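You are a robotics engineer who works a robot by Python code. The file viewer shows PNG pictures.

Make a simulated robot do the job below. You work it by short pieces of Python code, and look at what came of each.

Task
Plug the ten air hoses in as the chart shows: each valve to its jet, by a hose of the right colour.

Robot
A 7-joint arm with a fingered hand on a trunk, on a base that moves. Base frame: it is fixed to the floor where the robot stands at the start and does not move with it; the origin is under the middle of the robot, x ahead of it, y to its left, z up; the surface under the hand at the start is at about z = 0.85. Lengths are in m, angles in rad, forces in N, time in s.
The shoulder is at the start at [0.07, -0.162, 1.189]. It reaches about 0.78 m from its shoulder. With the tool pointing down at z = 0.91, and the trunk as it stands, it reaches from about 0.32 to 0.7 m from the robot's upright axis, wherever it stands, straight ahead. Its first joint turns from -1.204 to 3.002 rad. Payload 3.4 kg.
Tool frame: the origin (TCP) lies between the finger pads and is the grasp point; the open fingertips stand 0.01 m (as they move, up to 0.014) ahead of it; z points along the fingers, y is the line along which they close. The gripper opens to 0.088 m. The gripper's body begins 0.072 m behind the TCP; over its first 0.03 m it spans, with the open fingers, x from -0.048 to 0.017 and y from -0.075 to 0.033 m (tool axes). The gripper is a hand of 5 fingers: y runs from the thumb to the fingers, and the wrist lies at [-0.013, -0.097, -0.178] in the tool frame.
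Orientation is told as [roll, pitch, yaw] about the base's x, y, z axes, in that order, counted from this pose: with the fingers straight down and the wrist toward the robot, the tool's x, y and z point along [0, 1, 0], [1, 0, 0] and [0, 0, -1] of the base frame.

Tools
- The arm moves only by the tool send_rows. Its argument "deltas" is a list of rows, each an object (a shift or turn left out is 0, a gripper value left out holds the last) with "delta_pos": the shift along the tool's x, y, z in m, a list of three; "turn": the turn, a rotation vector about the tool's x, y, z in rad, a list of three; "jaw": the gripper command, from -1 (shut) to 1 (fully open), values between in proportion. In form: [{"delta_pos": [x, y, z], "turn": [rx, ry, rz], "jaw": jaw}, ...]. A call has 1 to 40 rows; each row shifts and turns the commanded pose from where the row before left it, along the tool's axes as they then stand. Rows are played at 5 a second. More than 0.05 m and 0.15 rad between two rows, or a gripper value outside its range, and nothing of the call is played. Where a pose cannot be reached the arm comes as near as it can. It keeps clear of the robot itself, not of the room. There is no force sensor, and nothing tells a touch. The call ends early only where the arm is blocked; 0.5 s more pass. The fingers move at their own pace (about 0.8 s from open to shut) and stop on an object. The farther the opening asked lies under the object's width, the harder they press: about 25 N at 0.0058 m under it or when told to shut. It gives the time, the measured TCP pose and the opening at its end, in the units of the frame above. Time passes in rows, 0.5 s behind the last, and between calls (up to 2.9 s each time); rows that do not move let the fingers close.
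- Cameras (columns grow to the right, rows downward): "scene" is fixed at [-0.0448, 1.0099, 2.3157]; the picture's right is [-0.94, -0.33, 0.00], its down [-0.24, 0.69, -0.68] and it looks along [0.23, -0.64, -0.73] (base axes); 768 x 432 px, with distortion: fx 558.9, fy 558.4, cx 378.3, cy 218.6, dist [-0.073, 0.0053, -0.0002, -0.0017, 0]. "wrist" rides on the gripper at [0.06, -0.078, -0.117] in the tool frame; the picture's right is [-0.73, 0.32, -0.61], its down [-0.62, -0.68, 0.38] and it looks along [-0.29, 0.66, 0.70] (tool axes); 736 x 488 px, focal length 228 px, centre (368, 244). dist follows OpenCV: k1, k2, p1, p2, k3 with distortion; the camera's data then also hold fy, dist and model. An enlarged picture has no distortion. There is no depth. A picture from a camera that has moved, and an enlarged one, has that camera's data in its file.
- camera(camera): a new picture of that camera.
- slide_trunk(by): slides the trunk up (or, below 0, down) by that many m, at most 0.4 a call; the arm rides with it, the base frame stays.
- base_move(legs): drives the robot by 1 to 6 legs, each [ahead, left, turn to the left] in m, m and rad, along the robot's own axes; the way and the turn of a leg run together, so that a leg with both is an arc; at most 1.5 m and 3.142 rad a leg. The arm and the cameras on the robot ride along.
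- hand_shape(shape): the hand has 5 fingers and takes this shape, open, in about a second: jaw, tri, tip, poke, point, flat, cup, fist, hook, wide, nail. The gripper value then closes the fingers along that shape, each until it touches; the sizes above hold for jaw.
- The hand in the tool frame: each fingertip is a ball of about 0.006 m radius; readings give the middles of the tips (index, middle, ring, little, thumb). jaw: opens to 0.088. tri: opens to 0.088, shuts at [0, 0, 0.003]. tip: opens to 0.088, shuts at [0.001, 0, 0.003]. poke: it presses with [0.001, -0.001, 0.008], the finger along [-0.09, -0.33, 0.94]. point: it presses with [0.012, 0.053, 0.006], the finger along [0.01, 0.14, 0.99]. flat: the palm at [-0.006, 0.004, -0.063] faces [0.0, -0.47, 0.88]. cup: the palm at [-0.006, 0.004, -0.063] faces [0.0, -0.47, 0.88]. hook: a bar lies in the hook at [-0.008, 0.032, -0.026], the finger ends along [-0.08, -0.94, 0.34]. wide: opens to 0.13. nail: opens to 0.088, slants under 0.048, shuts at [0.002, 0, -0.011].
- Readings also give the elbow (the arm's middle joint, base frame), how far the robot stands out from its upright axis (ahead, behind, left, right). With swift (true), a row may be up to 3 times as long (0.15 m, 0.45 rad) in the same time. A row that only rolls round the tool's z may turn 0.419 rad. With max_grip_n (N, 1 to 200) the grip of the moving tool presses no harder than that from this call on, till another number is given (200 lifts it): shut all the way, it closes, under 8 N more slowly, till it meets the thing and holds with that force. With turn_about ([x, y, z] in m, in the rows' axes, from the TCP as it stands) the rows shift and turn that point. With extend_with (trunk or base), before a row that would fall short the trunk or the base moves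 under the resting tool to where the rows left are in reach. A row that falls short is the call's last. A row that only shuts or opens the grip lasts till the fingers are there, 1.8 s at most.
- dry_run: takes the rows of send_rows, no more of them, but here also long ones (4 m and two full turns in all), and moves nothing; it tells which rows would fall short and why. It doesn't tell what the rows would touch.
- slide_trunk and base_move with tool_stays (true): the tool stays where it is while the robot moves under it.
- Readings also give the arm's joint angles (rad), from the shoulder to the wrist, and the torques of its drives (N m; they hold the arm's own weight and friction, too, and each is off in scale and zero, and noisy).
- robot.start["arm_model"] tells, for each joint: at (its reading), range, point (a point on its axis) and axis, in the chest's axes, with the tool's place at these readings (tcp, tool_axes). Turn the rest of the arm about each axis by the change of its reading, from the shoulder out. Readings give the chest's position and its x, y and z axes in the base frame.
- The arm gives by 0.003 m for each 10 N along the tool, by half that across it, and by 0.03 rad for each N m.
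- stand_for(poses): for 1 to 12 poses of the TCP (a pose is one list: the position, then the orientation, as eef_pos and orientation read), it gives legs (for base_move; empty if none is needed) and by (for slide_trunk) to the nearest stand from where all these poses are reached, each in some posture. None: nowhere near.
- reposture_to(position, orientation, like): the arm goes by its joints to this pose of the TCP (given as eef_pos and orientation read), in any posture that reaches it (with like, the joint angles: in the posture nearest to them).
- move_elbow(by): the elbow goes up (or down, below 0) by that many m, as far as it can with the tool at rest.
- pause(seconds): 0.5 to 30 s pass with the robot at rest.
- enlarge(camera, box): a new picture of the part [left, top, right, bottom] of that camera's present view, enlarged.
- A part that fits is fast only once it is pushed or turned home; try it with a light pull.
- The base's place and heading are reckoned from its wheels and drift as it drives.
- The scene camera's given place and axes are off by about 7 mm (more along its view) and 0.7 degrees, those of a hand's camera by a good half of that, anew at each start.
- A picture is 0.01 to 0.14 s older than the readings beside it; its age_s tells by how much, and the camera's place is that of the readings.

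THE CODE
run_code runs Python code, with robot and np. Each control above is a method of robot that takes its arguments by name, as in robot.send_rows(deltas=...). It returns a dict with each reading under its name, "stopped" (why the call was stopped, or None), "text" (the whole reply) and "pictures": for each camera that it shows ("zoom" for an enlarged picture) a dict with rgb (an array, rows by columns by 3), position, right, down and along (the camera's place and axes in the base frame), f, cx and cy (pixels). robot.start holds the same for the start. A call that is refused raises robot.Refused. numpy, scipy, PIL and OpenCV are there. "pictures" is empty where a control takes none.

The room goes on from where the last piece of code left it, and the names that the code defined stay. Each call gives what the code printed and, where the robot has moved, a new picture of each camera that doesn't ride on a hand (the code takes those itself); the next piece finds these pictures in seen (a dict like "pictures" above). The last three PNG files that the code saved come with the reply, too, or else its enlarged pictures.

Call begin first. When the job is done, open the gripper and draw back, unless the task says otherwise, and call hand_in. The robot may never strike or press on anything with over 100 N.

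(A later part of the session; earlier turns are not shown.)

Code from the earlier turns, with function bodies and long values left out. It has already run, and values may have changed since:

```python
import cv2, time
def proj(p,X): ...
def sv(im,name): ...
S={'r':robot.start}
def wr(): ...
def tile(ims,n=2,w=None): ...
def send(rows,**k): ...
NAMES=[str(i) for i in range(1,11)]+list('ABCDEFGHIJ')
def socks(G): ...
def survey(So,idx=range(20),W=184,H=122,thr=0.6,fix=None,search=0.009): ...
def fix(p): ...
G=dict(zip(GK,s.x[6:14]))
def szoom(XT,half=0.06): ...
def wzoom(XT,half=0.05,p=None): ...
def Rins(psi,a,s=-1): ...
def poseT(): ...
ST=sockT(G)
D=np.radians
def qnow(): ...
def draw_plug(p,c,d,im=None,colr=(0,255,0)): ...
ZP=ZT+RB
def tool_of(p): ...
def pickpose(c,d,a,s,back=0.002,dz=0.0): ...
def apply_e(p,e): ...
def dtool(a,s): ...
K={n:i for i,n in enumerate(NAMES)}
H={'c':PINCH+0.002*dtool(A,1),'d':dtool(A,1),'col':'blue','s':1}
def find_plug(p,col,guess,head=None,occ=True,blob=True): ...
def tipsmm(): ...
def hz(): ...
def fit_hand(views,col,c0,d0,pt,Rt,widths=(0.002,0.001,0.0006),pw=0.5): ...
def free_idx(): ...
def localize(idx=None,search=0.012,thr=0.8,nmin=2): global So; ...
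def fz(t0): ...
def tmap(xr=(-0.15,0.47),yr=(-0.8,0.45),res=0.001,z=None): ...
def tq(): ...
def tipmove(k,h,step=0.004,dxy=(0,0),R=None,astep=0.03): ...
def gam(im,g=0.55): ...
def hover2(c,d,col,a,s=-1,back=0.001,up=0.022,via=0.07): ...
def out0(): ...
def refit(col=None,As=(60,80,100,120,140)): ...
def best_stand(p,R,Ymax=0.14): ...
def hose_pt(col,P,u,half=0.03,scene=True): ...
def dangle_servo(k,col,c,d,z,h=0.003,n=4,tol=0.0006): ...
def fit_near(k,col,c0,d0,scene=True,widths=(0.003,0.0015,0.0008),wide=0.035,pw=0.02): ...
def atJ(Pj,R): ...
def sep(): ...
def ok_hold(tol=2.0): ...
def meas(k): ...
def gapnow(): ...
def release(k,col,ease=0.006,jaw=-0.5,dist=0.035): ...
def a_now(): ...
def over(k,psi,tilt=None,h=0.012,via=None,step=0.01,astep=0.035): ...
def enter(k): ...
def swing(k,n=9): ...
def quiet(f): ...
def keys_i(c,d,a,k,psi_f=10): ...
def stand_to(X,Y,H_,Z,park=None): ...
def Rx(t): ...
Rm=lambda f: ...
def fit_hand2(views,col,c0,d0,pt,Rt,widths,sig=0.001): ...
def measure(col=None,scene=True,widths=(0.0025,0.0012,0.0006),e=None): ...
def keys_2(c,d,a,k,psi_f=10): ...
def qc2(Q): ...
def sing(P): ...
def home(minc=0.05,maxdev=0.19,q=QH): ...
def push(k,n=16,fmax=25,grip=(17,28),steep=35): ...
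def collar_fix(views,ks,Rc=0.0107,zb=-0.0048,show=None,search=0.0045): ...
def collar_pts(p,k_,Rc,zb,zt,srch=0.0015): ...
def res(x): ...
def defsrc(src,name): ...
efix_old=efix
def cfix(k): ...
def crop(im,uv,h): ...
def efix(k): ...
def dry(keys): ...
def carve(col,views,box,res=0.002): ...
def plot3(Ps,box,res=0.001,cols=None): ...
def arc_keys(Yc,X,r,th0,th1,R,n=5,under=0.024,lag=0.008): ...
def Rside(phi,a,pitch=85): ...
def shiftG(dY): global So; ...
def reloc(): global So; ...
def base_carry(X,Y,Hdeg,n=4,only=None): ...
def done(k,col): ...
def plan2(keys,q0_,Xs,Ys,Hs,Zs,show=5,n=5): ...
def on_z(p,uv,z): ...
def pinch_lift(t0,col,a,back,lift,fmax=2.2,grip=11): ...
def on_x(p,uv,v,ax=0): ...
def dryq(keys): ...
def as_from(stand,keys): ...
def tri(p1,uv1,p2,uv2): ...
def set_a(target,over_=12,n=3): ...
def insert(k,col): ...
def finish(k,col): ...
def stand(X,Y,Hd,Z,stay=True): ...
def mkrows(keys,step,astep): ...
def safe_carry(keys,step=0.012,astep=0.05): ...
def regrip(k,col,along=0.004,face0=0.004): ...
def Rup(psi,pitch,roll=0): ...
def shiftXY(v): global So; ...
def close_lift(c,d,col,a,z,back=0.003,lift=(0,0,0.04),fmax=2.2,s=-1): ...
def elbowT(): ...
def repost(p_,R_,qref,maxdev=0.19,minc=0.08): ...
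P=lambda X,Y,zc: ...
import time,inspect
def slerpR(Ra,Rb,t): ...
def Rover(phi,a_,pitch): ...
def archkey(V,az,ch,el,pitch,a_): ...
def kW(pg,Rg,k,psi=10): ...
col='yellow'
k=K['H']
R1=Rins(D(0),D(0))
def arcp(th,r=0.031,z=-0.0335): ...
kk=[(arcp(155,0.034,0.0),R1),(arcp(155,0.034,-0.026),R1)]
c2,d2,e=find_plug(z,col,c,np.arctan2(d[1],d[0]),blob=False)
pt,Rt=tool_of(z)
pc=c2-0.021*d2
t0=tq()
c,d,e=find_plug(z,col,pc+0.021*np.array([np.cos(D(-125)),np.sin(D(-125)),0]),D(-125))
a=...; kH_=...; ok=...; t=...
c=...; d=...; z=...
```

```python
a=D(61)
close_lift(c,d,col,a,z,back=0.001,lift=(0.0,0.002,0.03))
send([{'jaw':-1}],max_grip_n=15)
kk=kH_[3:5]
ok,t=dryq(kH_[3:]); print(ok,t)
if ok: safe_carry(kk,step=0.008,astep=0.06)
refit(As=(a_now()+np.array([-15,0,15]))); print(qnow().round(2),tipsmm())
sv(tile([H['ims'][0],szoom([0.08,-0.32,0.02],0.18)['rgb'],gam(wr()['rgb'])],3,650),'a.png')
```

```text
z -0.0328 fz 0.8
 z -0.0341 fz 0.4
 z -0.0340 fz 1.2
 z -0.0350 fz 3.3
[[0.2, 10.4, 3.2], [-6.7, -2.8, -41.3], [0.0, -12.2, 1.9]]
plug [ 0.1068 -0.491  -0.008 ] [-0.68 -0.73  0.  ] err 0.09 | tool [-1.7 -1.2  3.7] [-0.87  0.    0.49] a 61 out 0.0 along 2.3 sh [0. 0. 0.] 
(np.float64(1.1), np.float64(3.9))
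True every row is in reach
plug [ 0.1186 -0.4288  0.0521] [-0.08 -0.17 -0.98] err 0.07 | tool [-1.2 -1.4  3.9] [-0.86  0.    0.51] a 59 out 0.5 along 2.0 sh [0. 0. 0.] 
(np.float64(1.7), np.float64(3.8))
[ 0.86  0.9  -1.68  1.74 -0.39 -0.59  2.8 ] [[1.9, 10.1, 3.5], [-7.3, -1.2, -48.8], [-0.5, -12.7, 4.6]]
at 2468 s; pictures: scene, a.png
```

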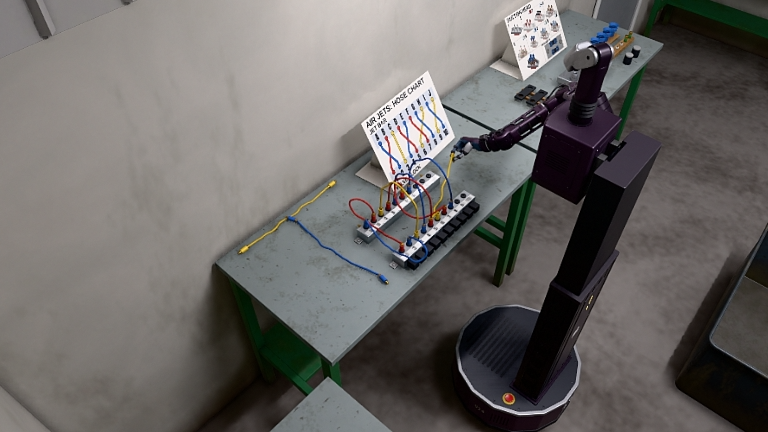

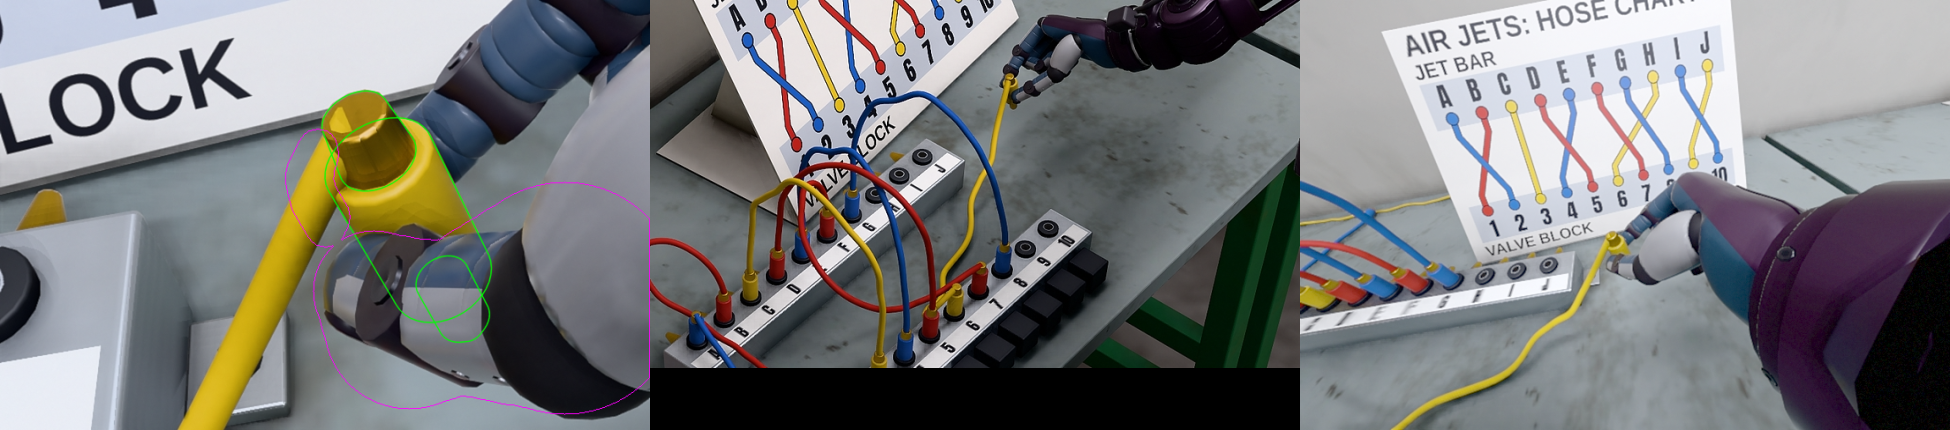

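```python
safe_carry([([0.115,-0.36,0.055],Rins(D(-15),D(52))),([0.125,-0.305,0.05],Rins(D(-8),D(52)))],step=0.007,astep=0.05)
refit(As=(a_now()+np.array([-15,0,15]))); print(qnow().round(2),tipsmm())
sv(tile([H['ims'][0],szoom([0.08,-0.24,0.02],0.16)['rgb'],gam(wr()['rgb'])],2,850),'a.png')
```

```text
plug [ 0.1242 -0.3032  0.048 ] [ 0.05 -0.24 -0.97] err 0.22 | tool [-0.4 -1.3  3. ] [-0.9   0.08  0.42] a 65 out 0.2 along 0.7 sh [0. 0. 0.] 
(np.float64(1.5), np.float64(2.4))
[ 0.82  0.63 -1.56  1.56 -0.28 -0.36  2.52] [[1.9, 10.1, 3.5], [-7.3, -1.2, -48.8], [-0.5, -12.7, 4.6]]
at 2472 s; pictures: scene, a.png
```

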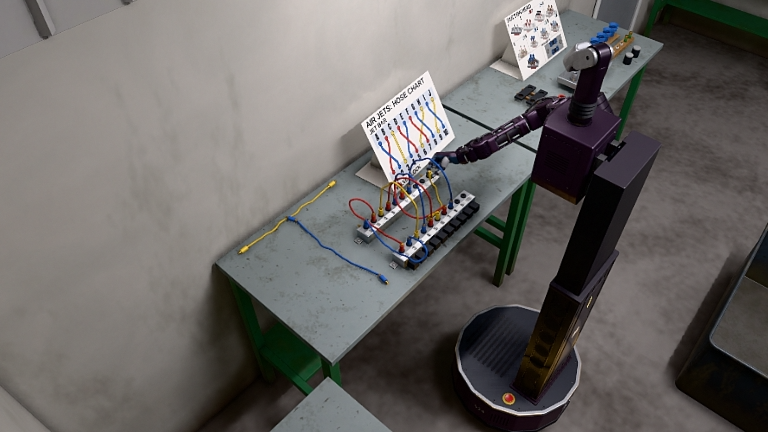

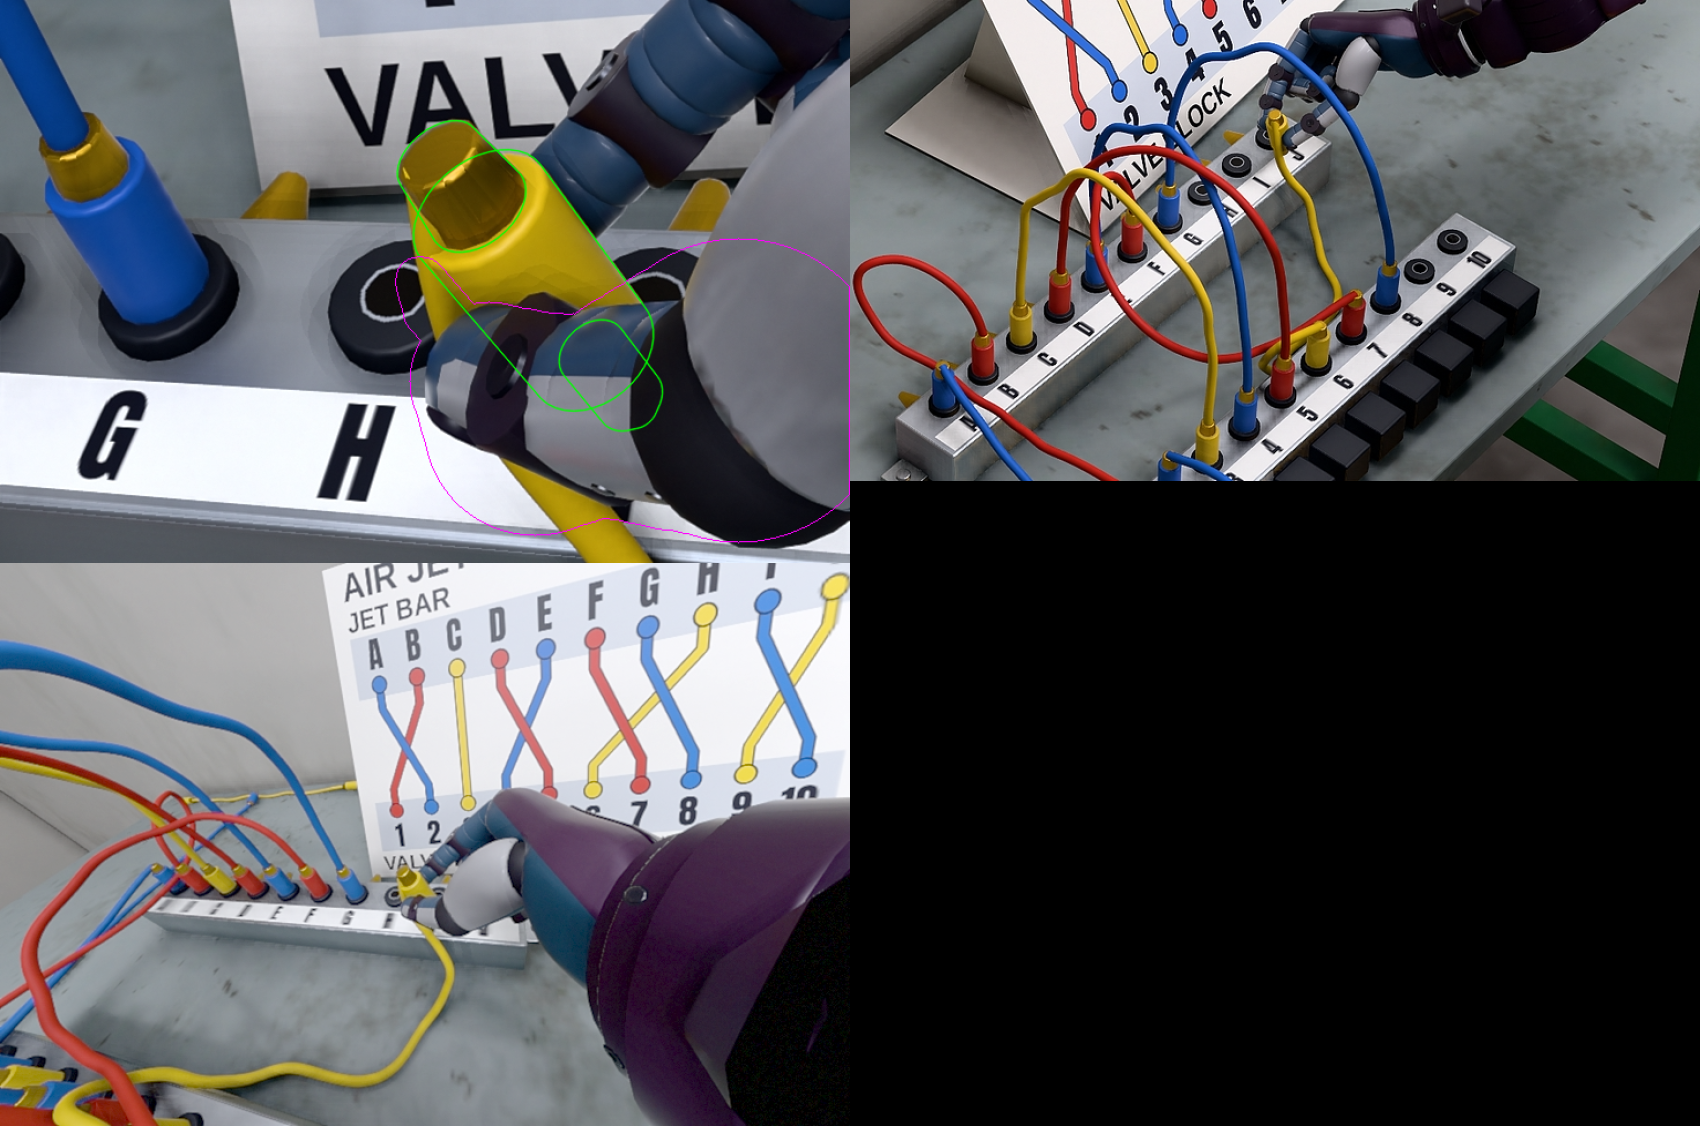

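```python
R1=Rins(D(28),D(54))
kk=[([0.128,-0.285,0.048],R1)]
ok,t=dryq(kk+[(ST[k]+[0,0,0.03],R1),(ST[k]+[0,0,0.01],Rins(D(28),D(33)))]); print(ok,t)
if ok:
    safe_carry(kk,step=0.006,astep=0.05)
    p=localize()
    refit(As=(a_now()+np.array([-15,0,15]))); meas(k)
    i1=[H['ims'][0],gam(wr()['rgb'])]
    tipmove(k,0.012,step=0.005); meas(k); print(out0(),qnow().round(2))
sv(tile(i1+H['ims'][:2],2,800),'a.png')
```

```text
True every row is in reach
too few 1
plug [ 0.1271 -0.2856  0.0438] [ 0.21 -0.26 -0.94] err 0.23 | tool [-1.  -1.2  3.3] [-0.95  0.06  0.3 ] a 73 out 0.4 along 1.4 sh [0. 0. 0.] 
(np.float64(1.8), np.float64(2.9))
plug [ 0.1275 -0.2861  0.0439] [ 0.21 -0.28 -0.94] err 0.20 | tool [-1.  -1.6  2.7] [-0.96  0.05  0.27] a 74 out -0.1 along 1.3 sh [ 0.3  0.1 -0.2] e
   tip ball [-27.  -28.   23.8] tilt 20.6 gap 31.7 tips [[1.9, 10.1, 3.5], [-0.5, -12.7, 4.6]]
plug [ 0.1531 -0.2611  0.0366] [ 0.14 -0.66 -0.74] err 0.34 | tool [ 0.6 -2.2  1.2] [-0.98 -0.18 -0.08] a 95 out -1.3 along 0.2 sh [ 0.4  0.3 -0.6] e
   tip ball [ -2.8 -11.   20.7] tilt 42.1 gap 27.0 tips [[1.9, 10.1, 3.5], [1.3, -12.7, 2.7]]
(np.float64(1.9), np.float64(1.1)) [ 0.98  0.21 -1.67  0.58 -0.27  0.73  2.37]
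at 2478 s; pictures: scene, a.png
```

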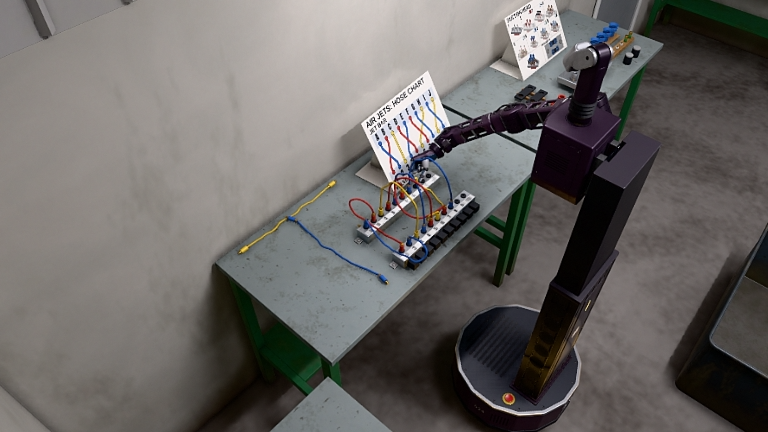

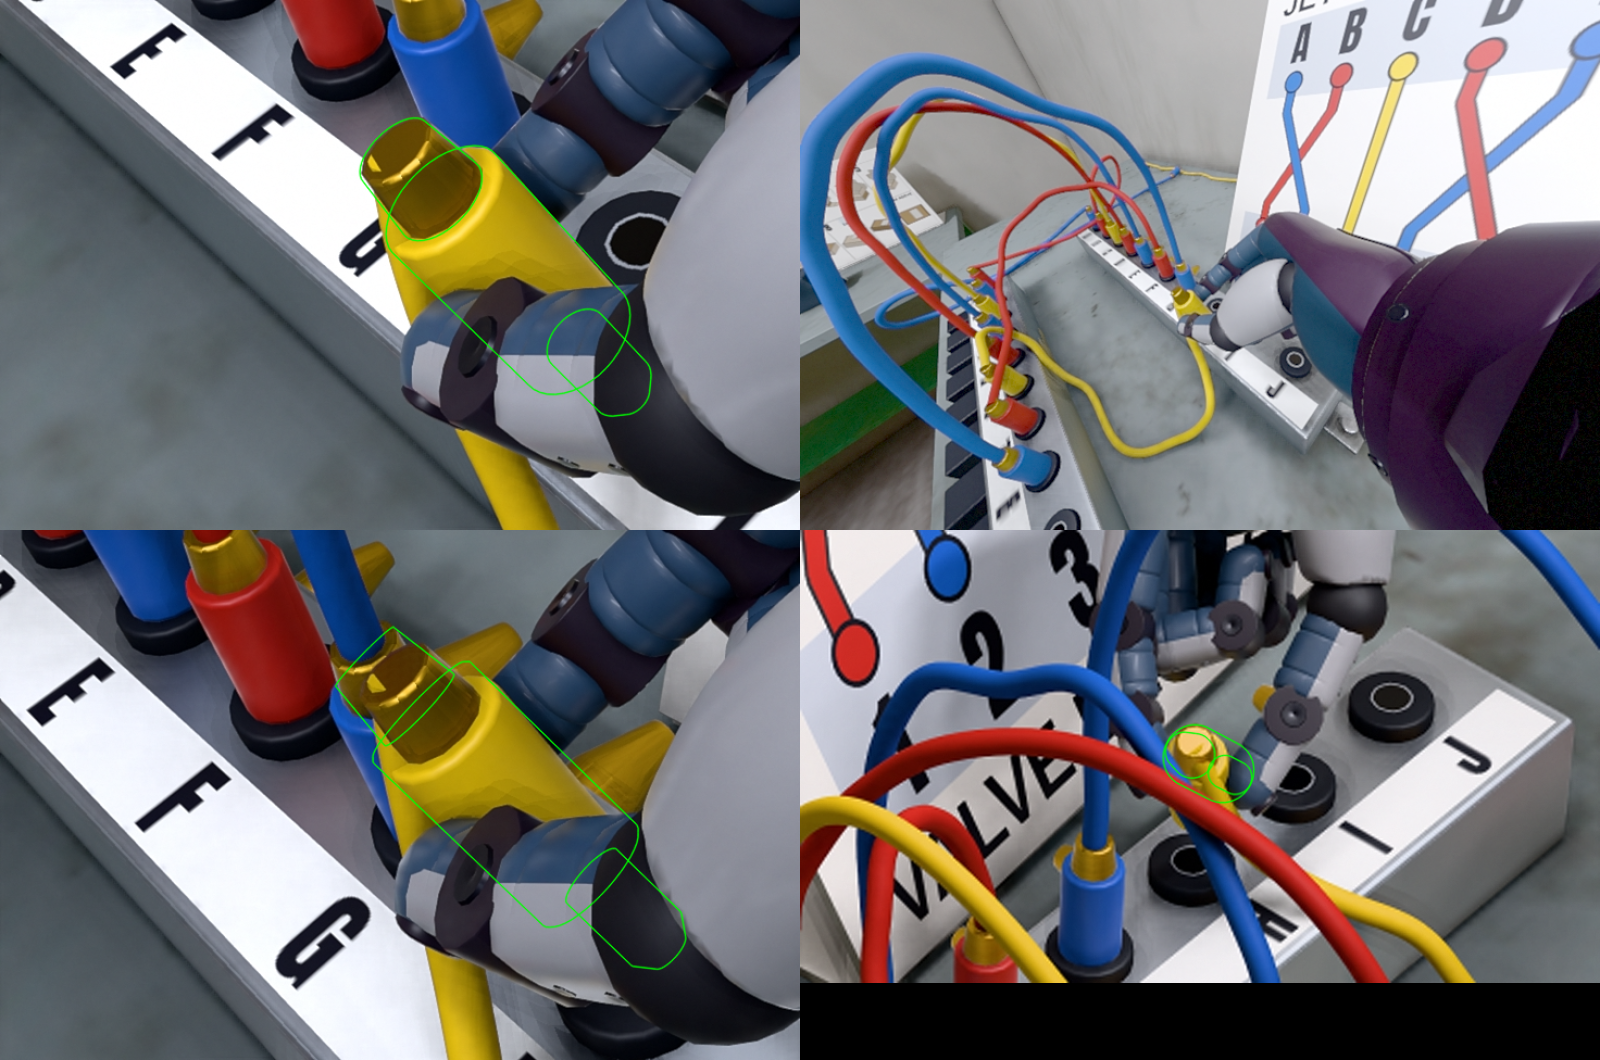

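```python
H['c']=np.array([-0.001,-0.0012,0.003]); H['d']=dtool(D(74),-1)
pt,Rt=poseT(); H['tool']=(pt,Rt)
tipmove(k,0.012,R=Rins(D(5),D(55)),step=0.005,astep=0.04)
refit(As=(60,74,88)); meas(k); print(out0(),qnow().round(2))
sv(tile(H['ims'][:2]+[gam(wr()['rgb']),szoom(ST[k]+[-0.02,0,0.01],0.07)['rgb']],2,800),'a.png')
```

```text
plug [ 0.159  -0.2573  0.0298] [ 0.08 -0.39 -0.92] err 0.22 | tool [-0.5 -1.   3.6] [-0.98  0.05  0.21] a 78 out 1.0 along 0.9 sh [0. 0. 0.] 
(np.float64(2.2), np.float64(2.0))
plug [ 0.153  -0.2616  0.0328] [-0.05 -0.58 -0.81] err 0.50 | tool [ 0.1 -3.4  0.5] [-1.  -0.1 -0. ] a 90 out -2.0 along 0.6 sh [2.4 0.1 0.2] e
   tip ball [-7.1 -9.8 15.3] tilt 35.6 gap 22.2 tips [[1.9, 10.1, 3.5], [1.3, -12.7, 2.7]]
(np.float64(2.8), np.float64(2.6)) [ 0.87  0.41 -1.55  1.11 -0.2   0.08  2.4 ]
at 2480 s; pictures: scene, a.png
```

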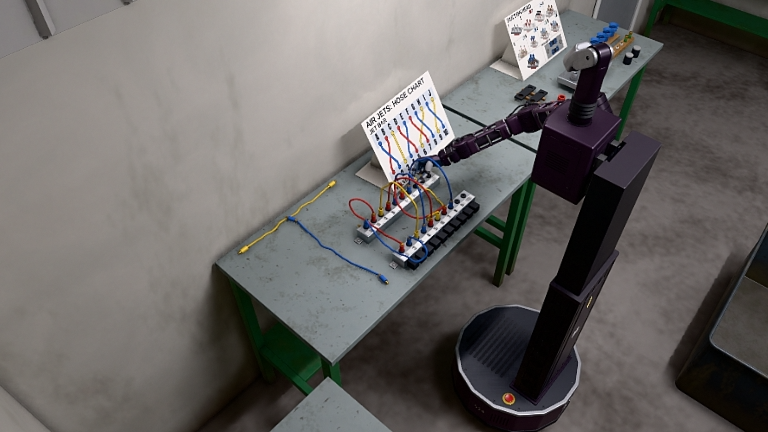

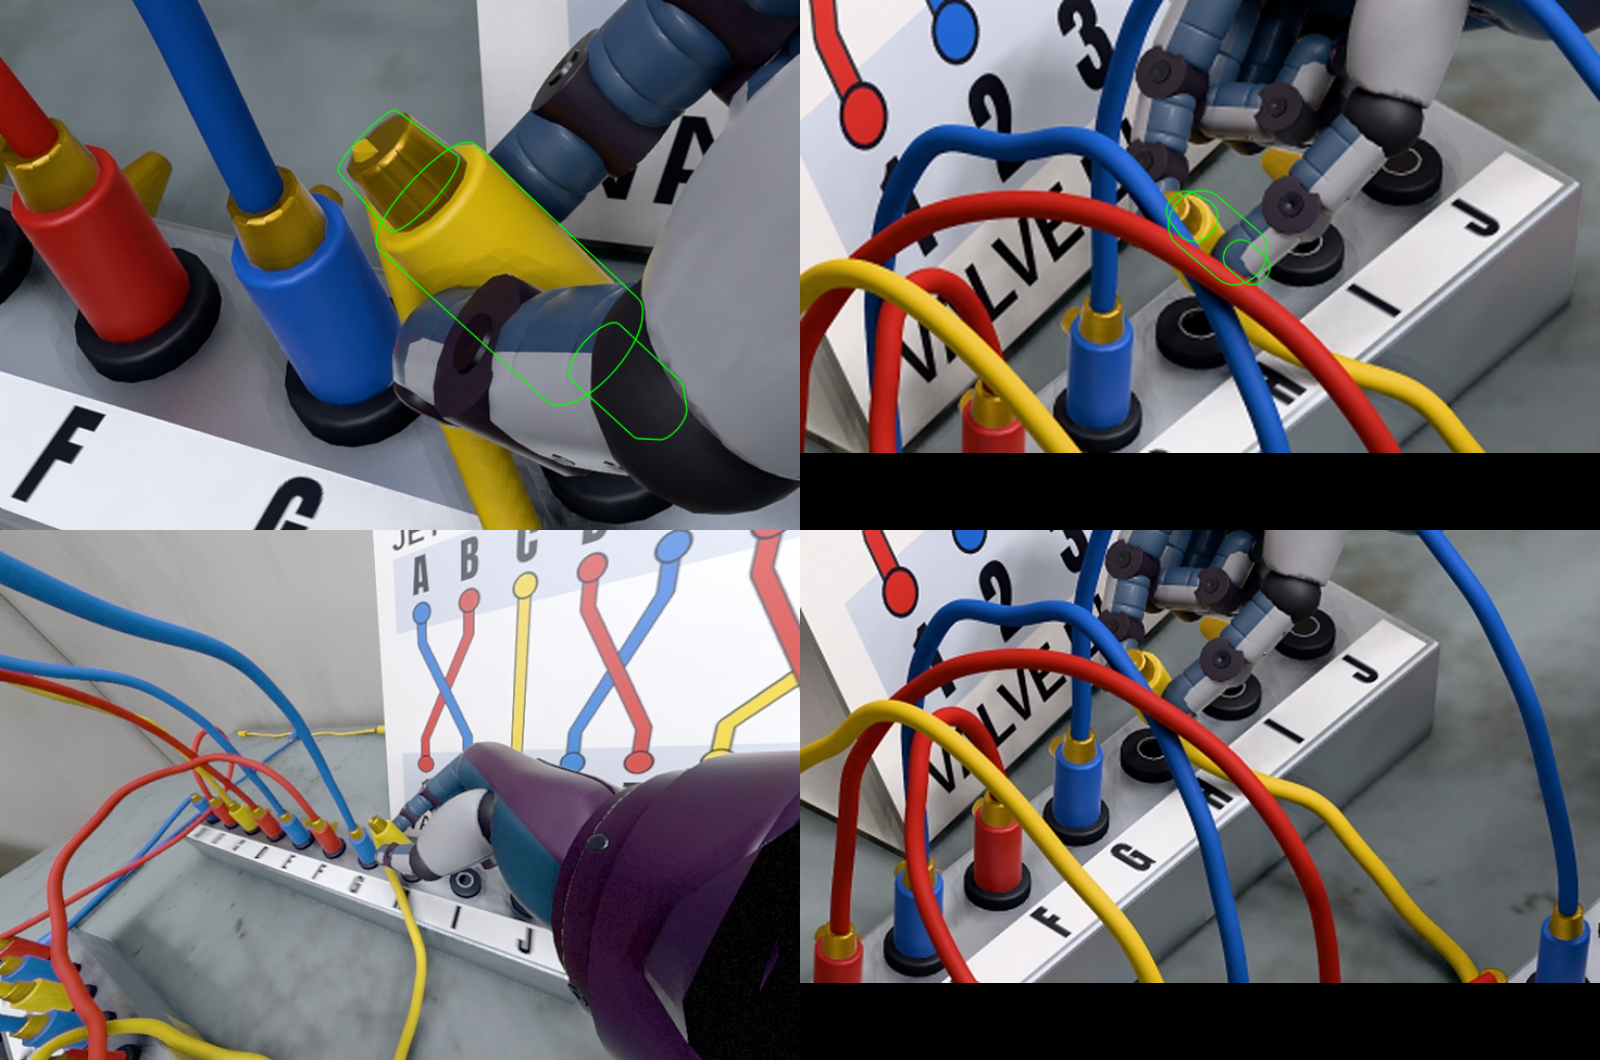

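```python
defsrc('''
def meas(k):
    if sep()<0.017: raise RuntimeError('plug lost')
    e=efix(k); measure(e=e,scene=not S.get('noscene')); rep(k); return H['cw']+0.0215*H['dw']-ST[k]
''','meas')
src=inspect.getsource(push).replace("measure(e=efix(k))","measure(e=efix(k),scene=not S.get('noscene'))"); defsrc(src,'push')
src=inspect.getsource(regrip).replace("fit_sock(k,col,e=efix(k)","fit_sock(k,col,scene=not S.get('noscene'),e=efix(k)"); defsrc(src,'regrip')
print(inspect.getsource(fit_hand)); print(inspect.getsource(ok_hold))
S['noscene']=True
H['c']=np.array([-0.0005,-0.001,0.0036]); H['d']=dtool(D(78),-1)
meas(k); print(out0(),S['elast'][0].round(4))
sv(H['ims'][0],'a.png')
```

```text
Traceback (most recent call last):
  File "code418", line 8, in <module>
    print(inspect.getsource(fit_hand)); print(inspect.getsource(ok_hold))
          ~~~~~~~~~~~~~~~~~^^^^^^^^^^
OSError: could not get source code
at 2480 s; pictures: none, as the robot has not moved
```

```python
S['noscene']=True
H['c']=np.array([-0.0005,-0.001,0.0036]); H['d']=dtool(D(78),-1)
meas(k); print(out0(),S['elast'][0].round(4))
meas(k)
p=survey(socks(G),idx=list(free_idx()),fix=fix,search=0.004,thr=0.75); print([NAMES[o[0]] for o in p['obs']] if p['obs'] else None, efix_old(k), cfix(k))
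sv(H['ims'][0],'a.png')
```

```text
plug [ 0.1575 -0.259   0.0307] [ 0.07 -0.39 -0.92] err 0.22 | tool [-0.5 -1.   3.6] [-0.98  0.04  0.2 ] a 78 out 0.9 along 1.0 sh [0. 0. 0.] e
   tip ball [ 0.2 -3.3 11. ] tilt 23.7 gap 18.8 tips [[1.9, 10.1, 3.5], [1.3, -12.7, 2.7]]
(np.float64(2.2), np.float64(2.0)) [-0.0015 -0.0017  0.0009  0.      0.      0.    ]
plug [ 0.1575 -0.259   0.0308] [ 0.08 -0.39 -0.92] err 0.23 | tool [-0.4 -1.1  3.5] [-0.98  0.05  0.21] a 78 out 0.9 along 0.9 sh [0. 0. 0.] e
   tip ball [ 0.2 -3.2 11.1] tilt 23.4 gap 18.9 tips [[1.9, 10.1, 3.5], [1.3, -12.7, 2.7]]
Traceback (most recent call last):
  File "code419", line 5, in <module>
    p=survey(socks(G),idx=list(free_idx()),fix=fix,search=0.004,thr=0.75); print([NAMES[o[0]] for o in p['obs']] if p['obs'] else None, efix_old(k), cfix(k))
                                                                                        ~^^^
TypeError: 'int' object is not subscriptable
at 2480 s; pictures: 5450_zoom.png, 5451_zoom.png, 5453_zoom.png
```

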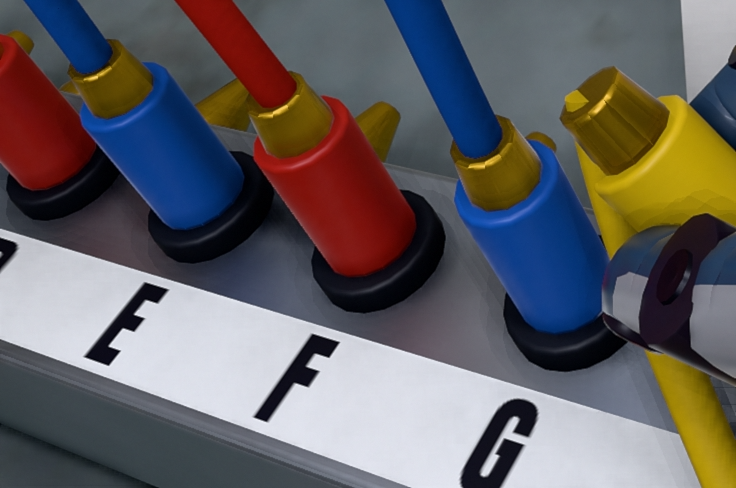

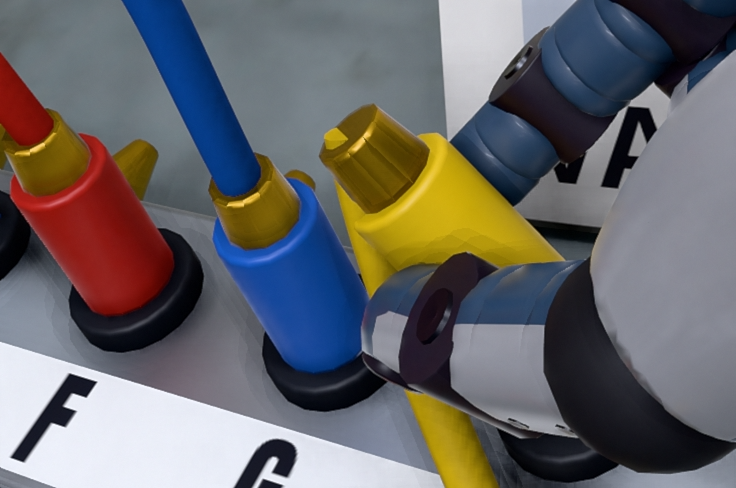

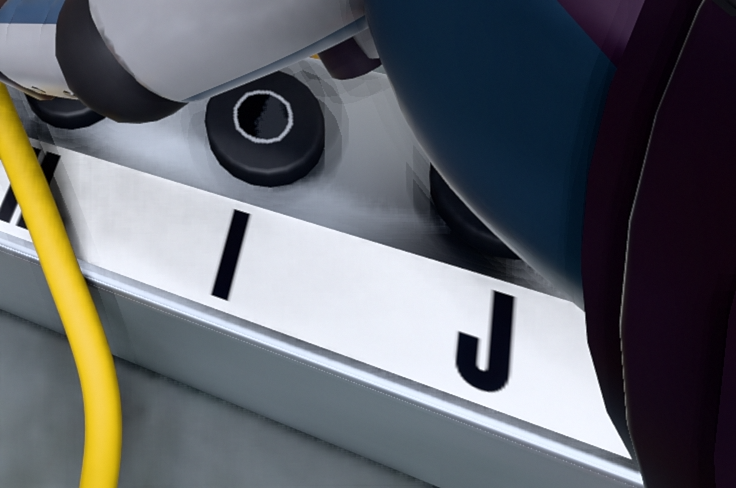

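```python
S['h0']=0.007
try:
    tp=enter(k); print(out0())
    if np.linalg.norm(tp[:2])<0.0025 and tp[2]<0.0022: swing(k,n=3)
except Exception as e: print('ERR',e)
print(out0(),qnow().round(2))
sv(tile([H['ims'][0],szoom(ST[k]+[0,0,0.015],0.04)['rgb']],2,800),'a.png')
```

```text
plug [ 0.1574 -0.2562  0.0286] [ 0.07 -0.43 -0.9 ] err 0.23 | tool [-0.3 -1.3  3.1] [-0.99  0.03  0.17] a 80 out 0.5 along 0.7 sh [0. 0. 0.] e
   tip ball [-0.1 -1.2  9.2] tilt 25.5 gap 16.8 tips [[1.9, 10.1, 3.5], [1.3, -12.7, 2.7]]
plug [ 0.1585 -0.2552  0.0237] [ 0.06 -0.4  -0.91] err 0.24 | tool [-0.5 -0.8  3.9] [-0.98  0.03  0.19] a 79 out 1.2 along 1.1 sh [0. 0. 0.] e
   tip ball [0.8 0.3 4.1] tilt 24.1 gap 11.8 tips [[1.9, 10.1, 3.5], [1.3, -12.7, 2.7]]
plug [ 0.1577 -0.2552  0.0232] [ 0.05 -0.41 -0.91] err 0.23 | tool [ 0.2 -1.3  3.2] [-0.98  0.02  0.19] a 79 out 0.7 along 0.2 sh [0. 0. 0.] e
   tip ball [-0.   0.1  3.6] tilt 24.4 gap 11.3 tips [[1.9, 10.1, 3.5], [1.3, -12.7, 2.7]]
fz 1.3
plug [ 0.1571 -0.2556  0.023 ] [ 0.04 -0.41 -0.91] err 0.24 | tool [ 1.1 -1.8  1.9] [-0.98  0.01  0.19] a 79 out -0.4 along -0.9 sh [0. 0. 0.] e
   tip ball [-1.  -0.2  3.3] tilt 24.1 gap 11.1 tips [[1.3, 8.8, 4.6], [1.6, -12.8, 3.6]]
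fz 3.4
(np.float64(1.8), np.float64(0.8))
(np.float64(1.8), np.float64(0.8)) [ 0.84  0.38 -1.52  1.05 -0.21  0.11  2.37]
at 2484 s; pictures: scene, a.png
```

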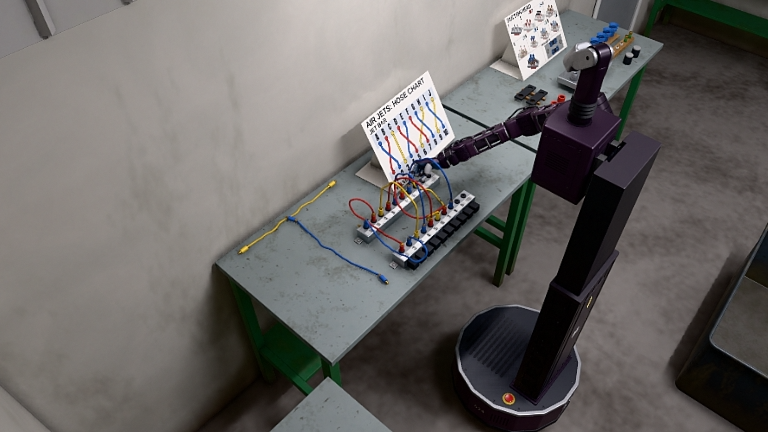

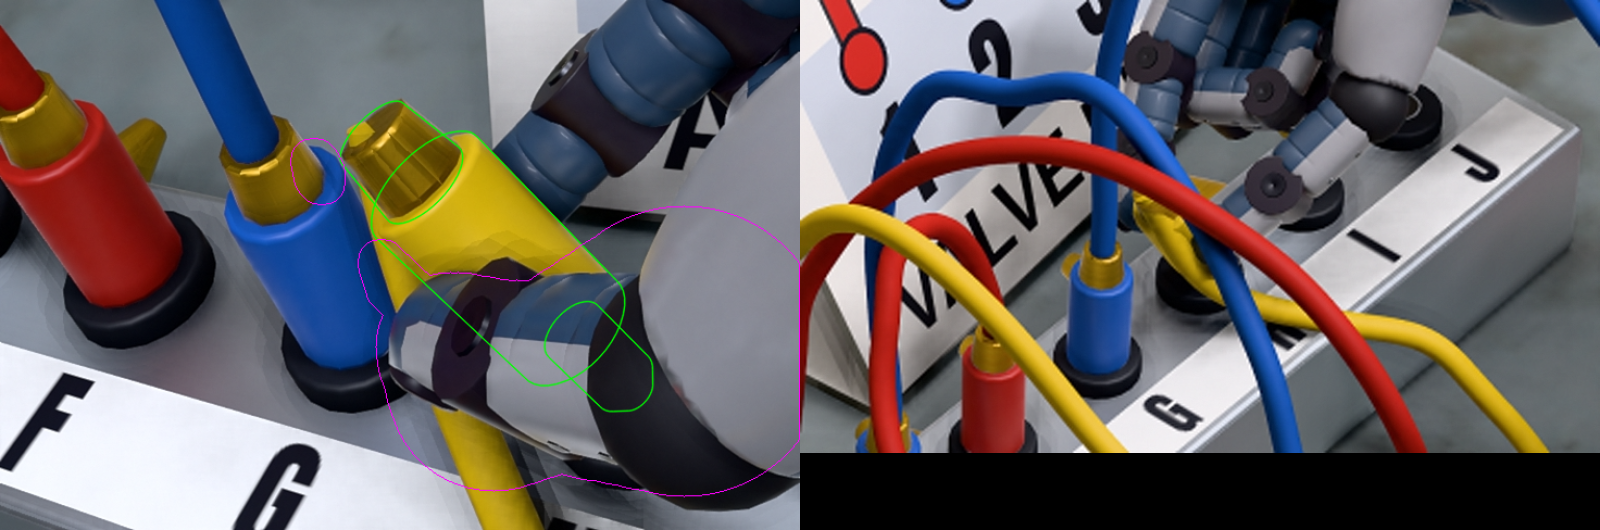

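```python
def circ(p,im,C,r,colr=(0,255,255)):
    t=np.linspace(0,2*np.pi,48); P_=C+np.c_[r*np.cos(t),r*np.sin(t),0*t]
    cv2.polylines(im,[np.array([np.ravel(proj(p,x)) for x in P_]).round().astype(np.int32)],True,colr,1); return im
e=efix(k); print(e.round(4),efix_old(k))
zw=apply_e(wzoom(ST[k]+[0,0,0.008],0.045),e); im1=draw_plug(zw,H['cw'],H['dw'])
zs_=szoom(ST[k]+[0,0,0.012],0.032); im2=draw_plug(zs_,H['cw'],H['dw'])
for kk_ in (K['G'],K['H'],K['I']):
    for p_,im in ((zw,im1),(zs_,im2)): circ(p_,im,ST[kk_],0.0102); circ(p_,im,ST[kk_],0.0045)
sv(tile([gam(im1),im2],1,1300),'a.png')
```

```text
[ 0.0002 -0.0018 -0.0007  0.      0.      0.    ] None
at 2484 s; pictures: a.png
```

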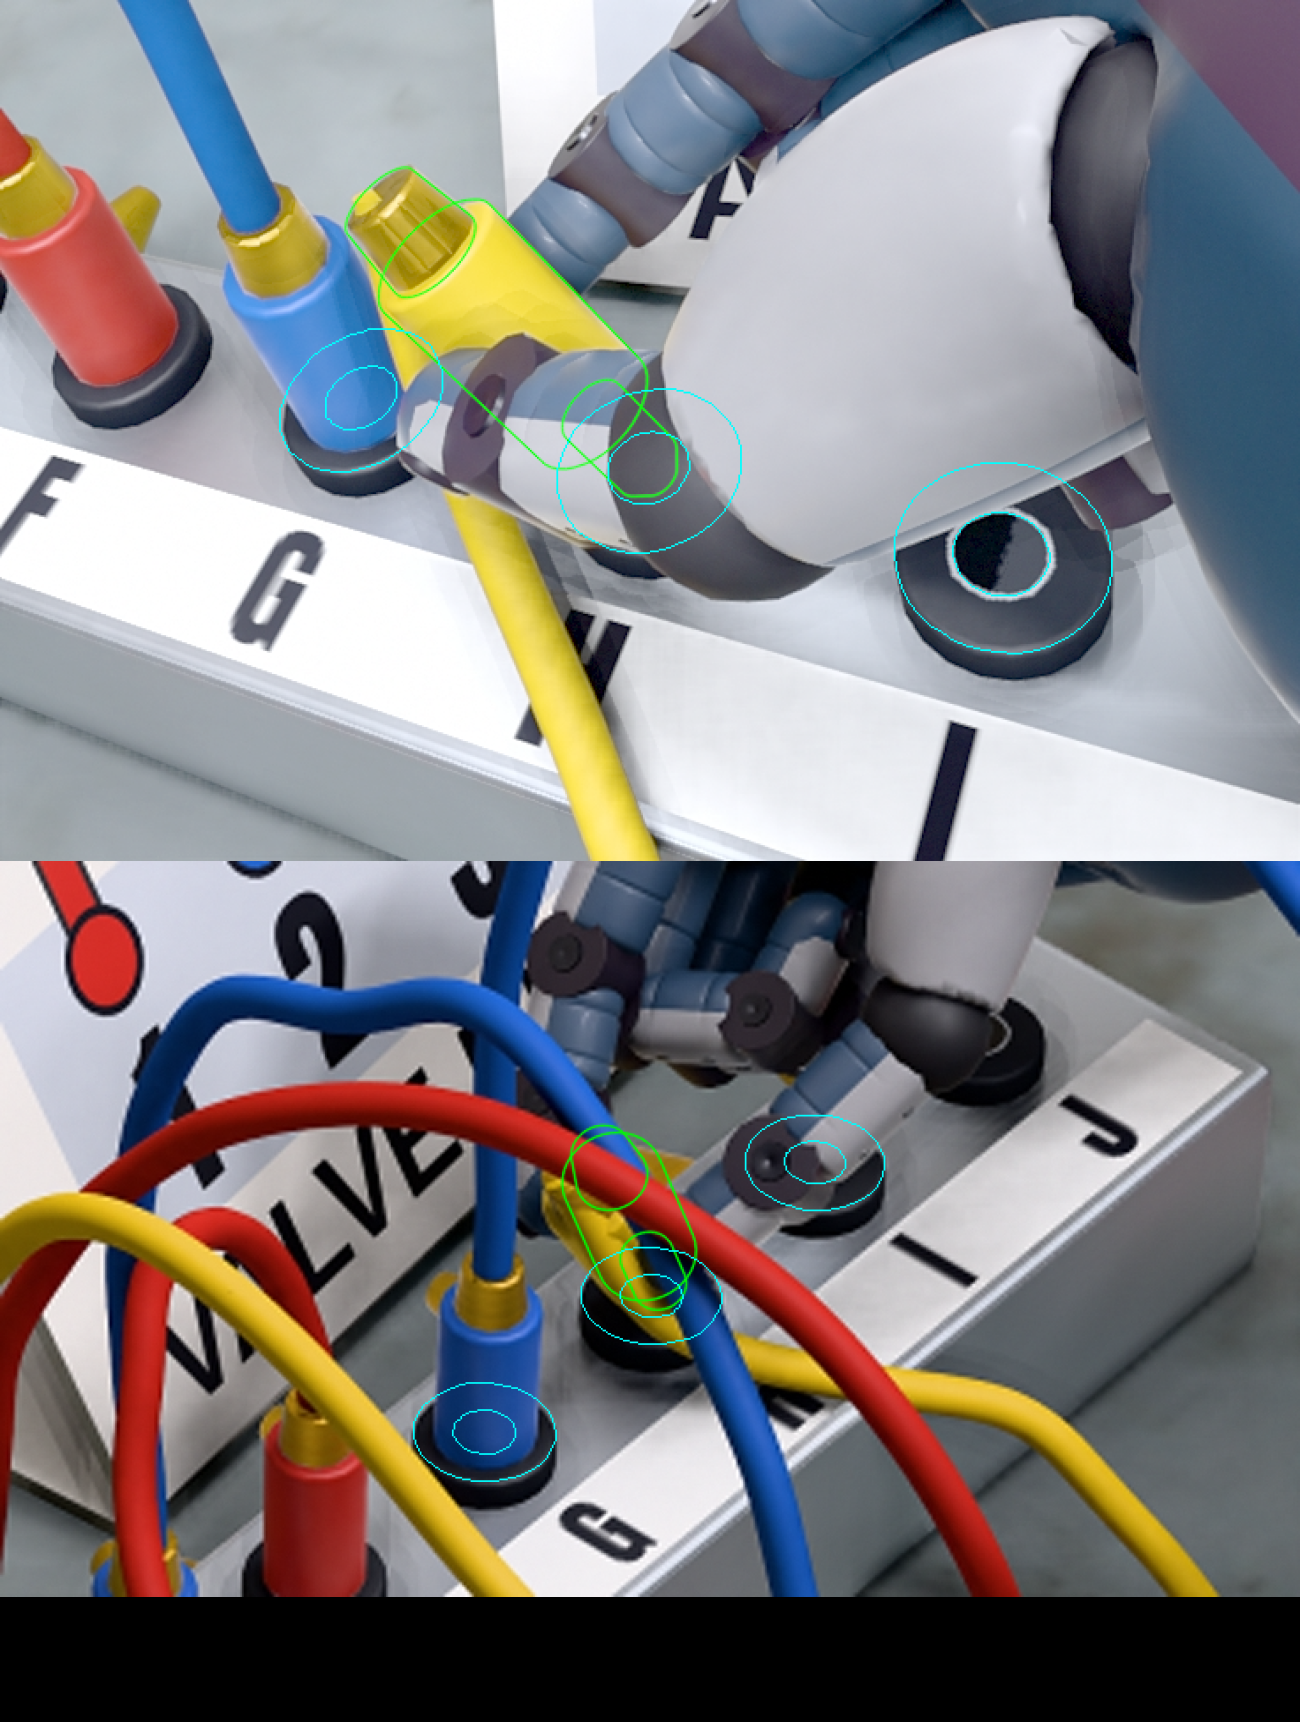

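```python
try: swing(k,n=3)
except Exception as e: print('ERR',e)
print(out0())
zs_=szoom(ST[k]+[0,0,0.012],0.032); im2=draw_plug(zs_,H['cw'],H['dw']); circ(zs_,im2,ST[k],0.0045)
sv(tile([H['ims'][0],im2],2,900),'a.png')
```

```text
plug [ 0.1574 -0.257   0.0243] [ 0.06 -0.31 -0.95] err 0.23 | tool [ 1.9 -1.9  1.8] [-0.96  0.03  0.29] a 73 out -0.2 along -1.8 sh [0. 0. 0.] e
   tip ball [-0.3  0.6  3.9] tilt 18.1 gap 11.9 tips [[1.3, 8.8, 4.6], [1.6, -12.8, 3.6]]
fz 4.2
plug [ 0.1587 -0.2587  0.0247] [ 0.03 -0.23 -0.97] err 0.23 | tool [ 2.5 -1.3  2.3] [-0.93  0.01  0.37] a 69 out 0.6 along -2.2 sh [0. 0. 0.] e
   tip ball [0.5 0.5 3.8] tilt 13.6 gap 12.1 tips [[0.9, 9.7, 2.8], [2.9, -12.3, 3.2]]
fz 5.5
plug [ 0.159  -0.2603  0.0251] [ 0.01 -0.19 -0.98] err 0.21 | tool [ 2.6 -1.2  2.3] [-0.91 -0.    0.41] a 66 out 0.8 along -2.2 sh [0. 0. 0.] e
   tip ball [ 0.4 -0.1  3.9] tilt 10.7 gap 12.3 tips [[0.9, 9.7, 2.8], [2.9, -12.3, 3.2]]
fz 5.4
(np.float64(2.0), np.float64(-0.7))
at 2485 s; pictures: scene, a.png
```

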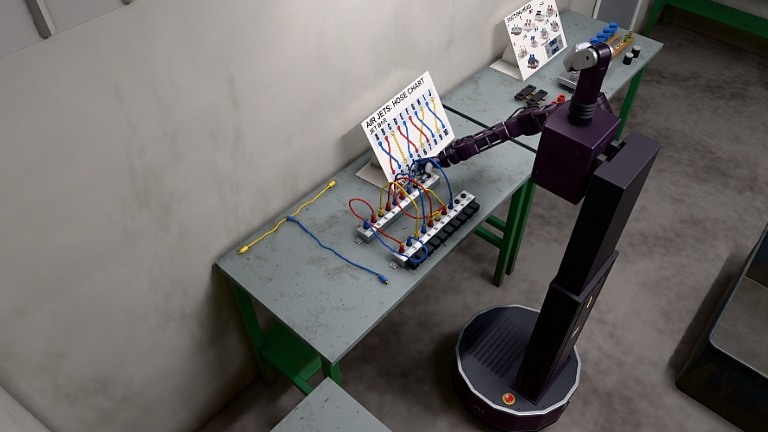

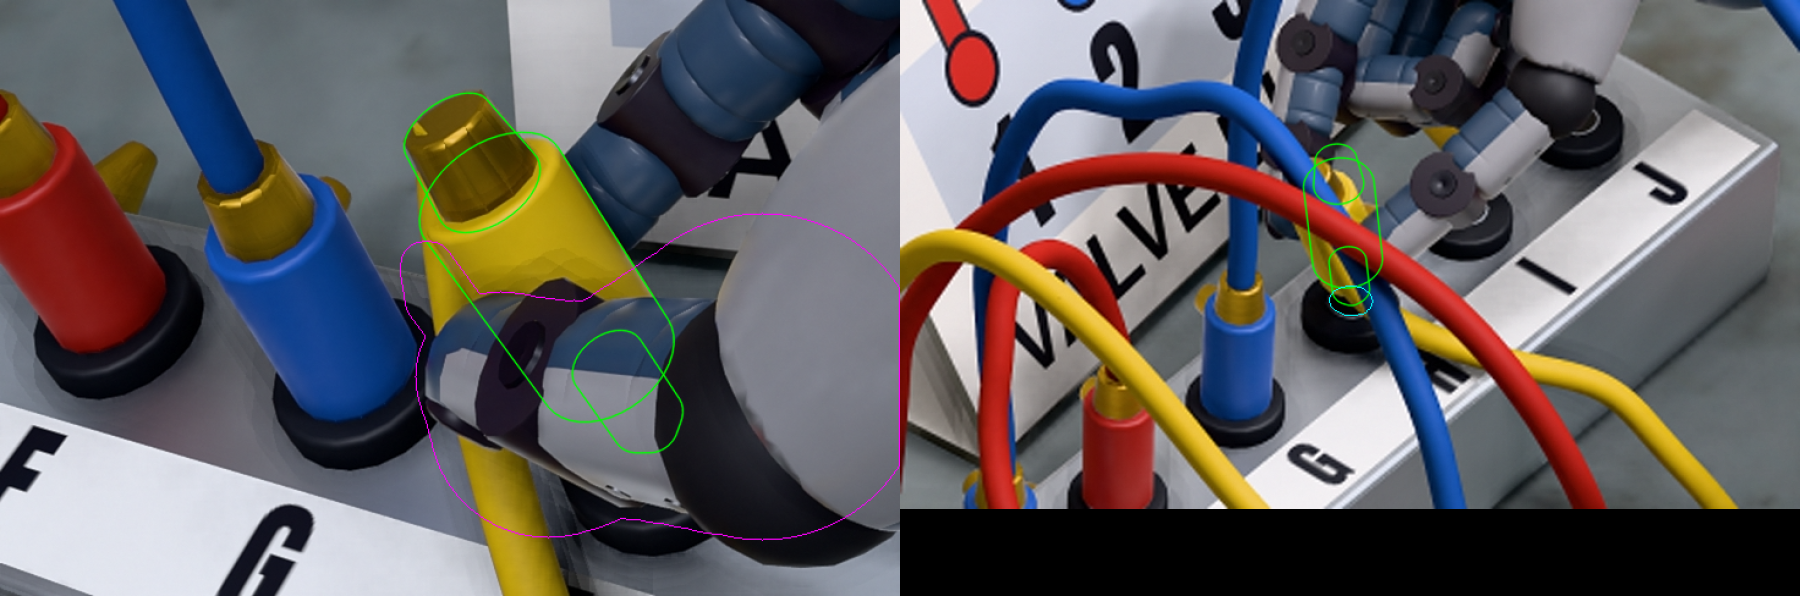

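```python
defsrc('''
def other_mask(p,col):
    rgb=p['rgb'].astype(float); r,g,b=rgb[...,0],rgb[...,1],rgb[...,2]; m=np.zeros(r.shape,bool)
    if col!='red': m|=(r>1.9*g+8)&(r>1.9*b+8)
    if col!='blue': m|=(b>1.9*r+8)&(b>1.15*g)
    return cv2.dilate(m.astype(np.uint8),np.ones((7,7),np.uint8))
def meas2(k,widths=(0.0025,0.0012,0.0006)):
    col=H['col']; e=efix(k); z=hz()
    if e is not None: z=apply_e(z,e)
    pt,Rt=tool_of(z); c0,d0=pt+Rt@H['c'],Rt@H['d']; vs=[z,szoom(c0,0.035)]; par=par5(c0,d0)
    occs=[finger_occ(v,c0,pt,Rt) for v in vs]; occs[1]=np.maximum(occs[1],(other_mask(vs[1],col)*max(1,occs[1].max())).astype(occs[1].dtype))
    x,er=fit_plug(vs,col,par,np.zeros(5),lambda x:x*0.03,widths,occs); c,d=par(x)
    H.update(c=Rt.T@(c-pt),d=Rt.T@d,tool=(pt,Rt),cw=c,dw=d,err=er,ims=[draw_plug(v,c,d) for v in vs])
    print('two views',c.round(4),d.round(2),'err %.2f'%er,'tool',(H['c']*1000).round(1),H['d'].round(2)); rep(k); return c+0.0215*d-ST[k]
''','meas2')
keep=dict(H)
tp=meas2(k); ims=H['ims']
sv(tile(ims,2,900),'a.png')
```

```text
two views [ 0.1601 -0.2595  0.0224] [-0.1  -0.31 -0.94] err 0.21 tool [ 0.8 -0.1  4.4] [-0.95 -0.13  0.29]
   tip ball [-1.1 -2.   2.1] tilt 19.2 gap 10.1 tips [[0.9, 9.7, 2.8], [2.9, -12.3, 3.2]]
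at 2485 s; pictures: a.png
```

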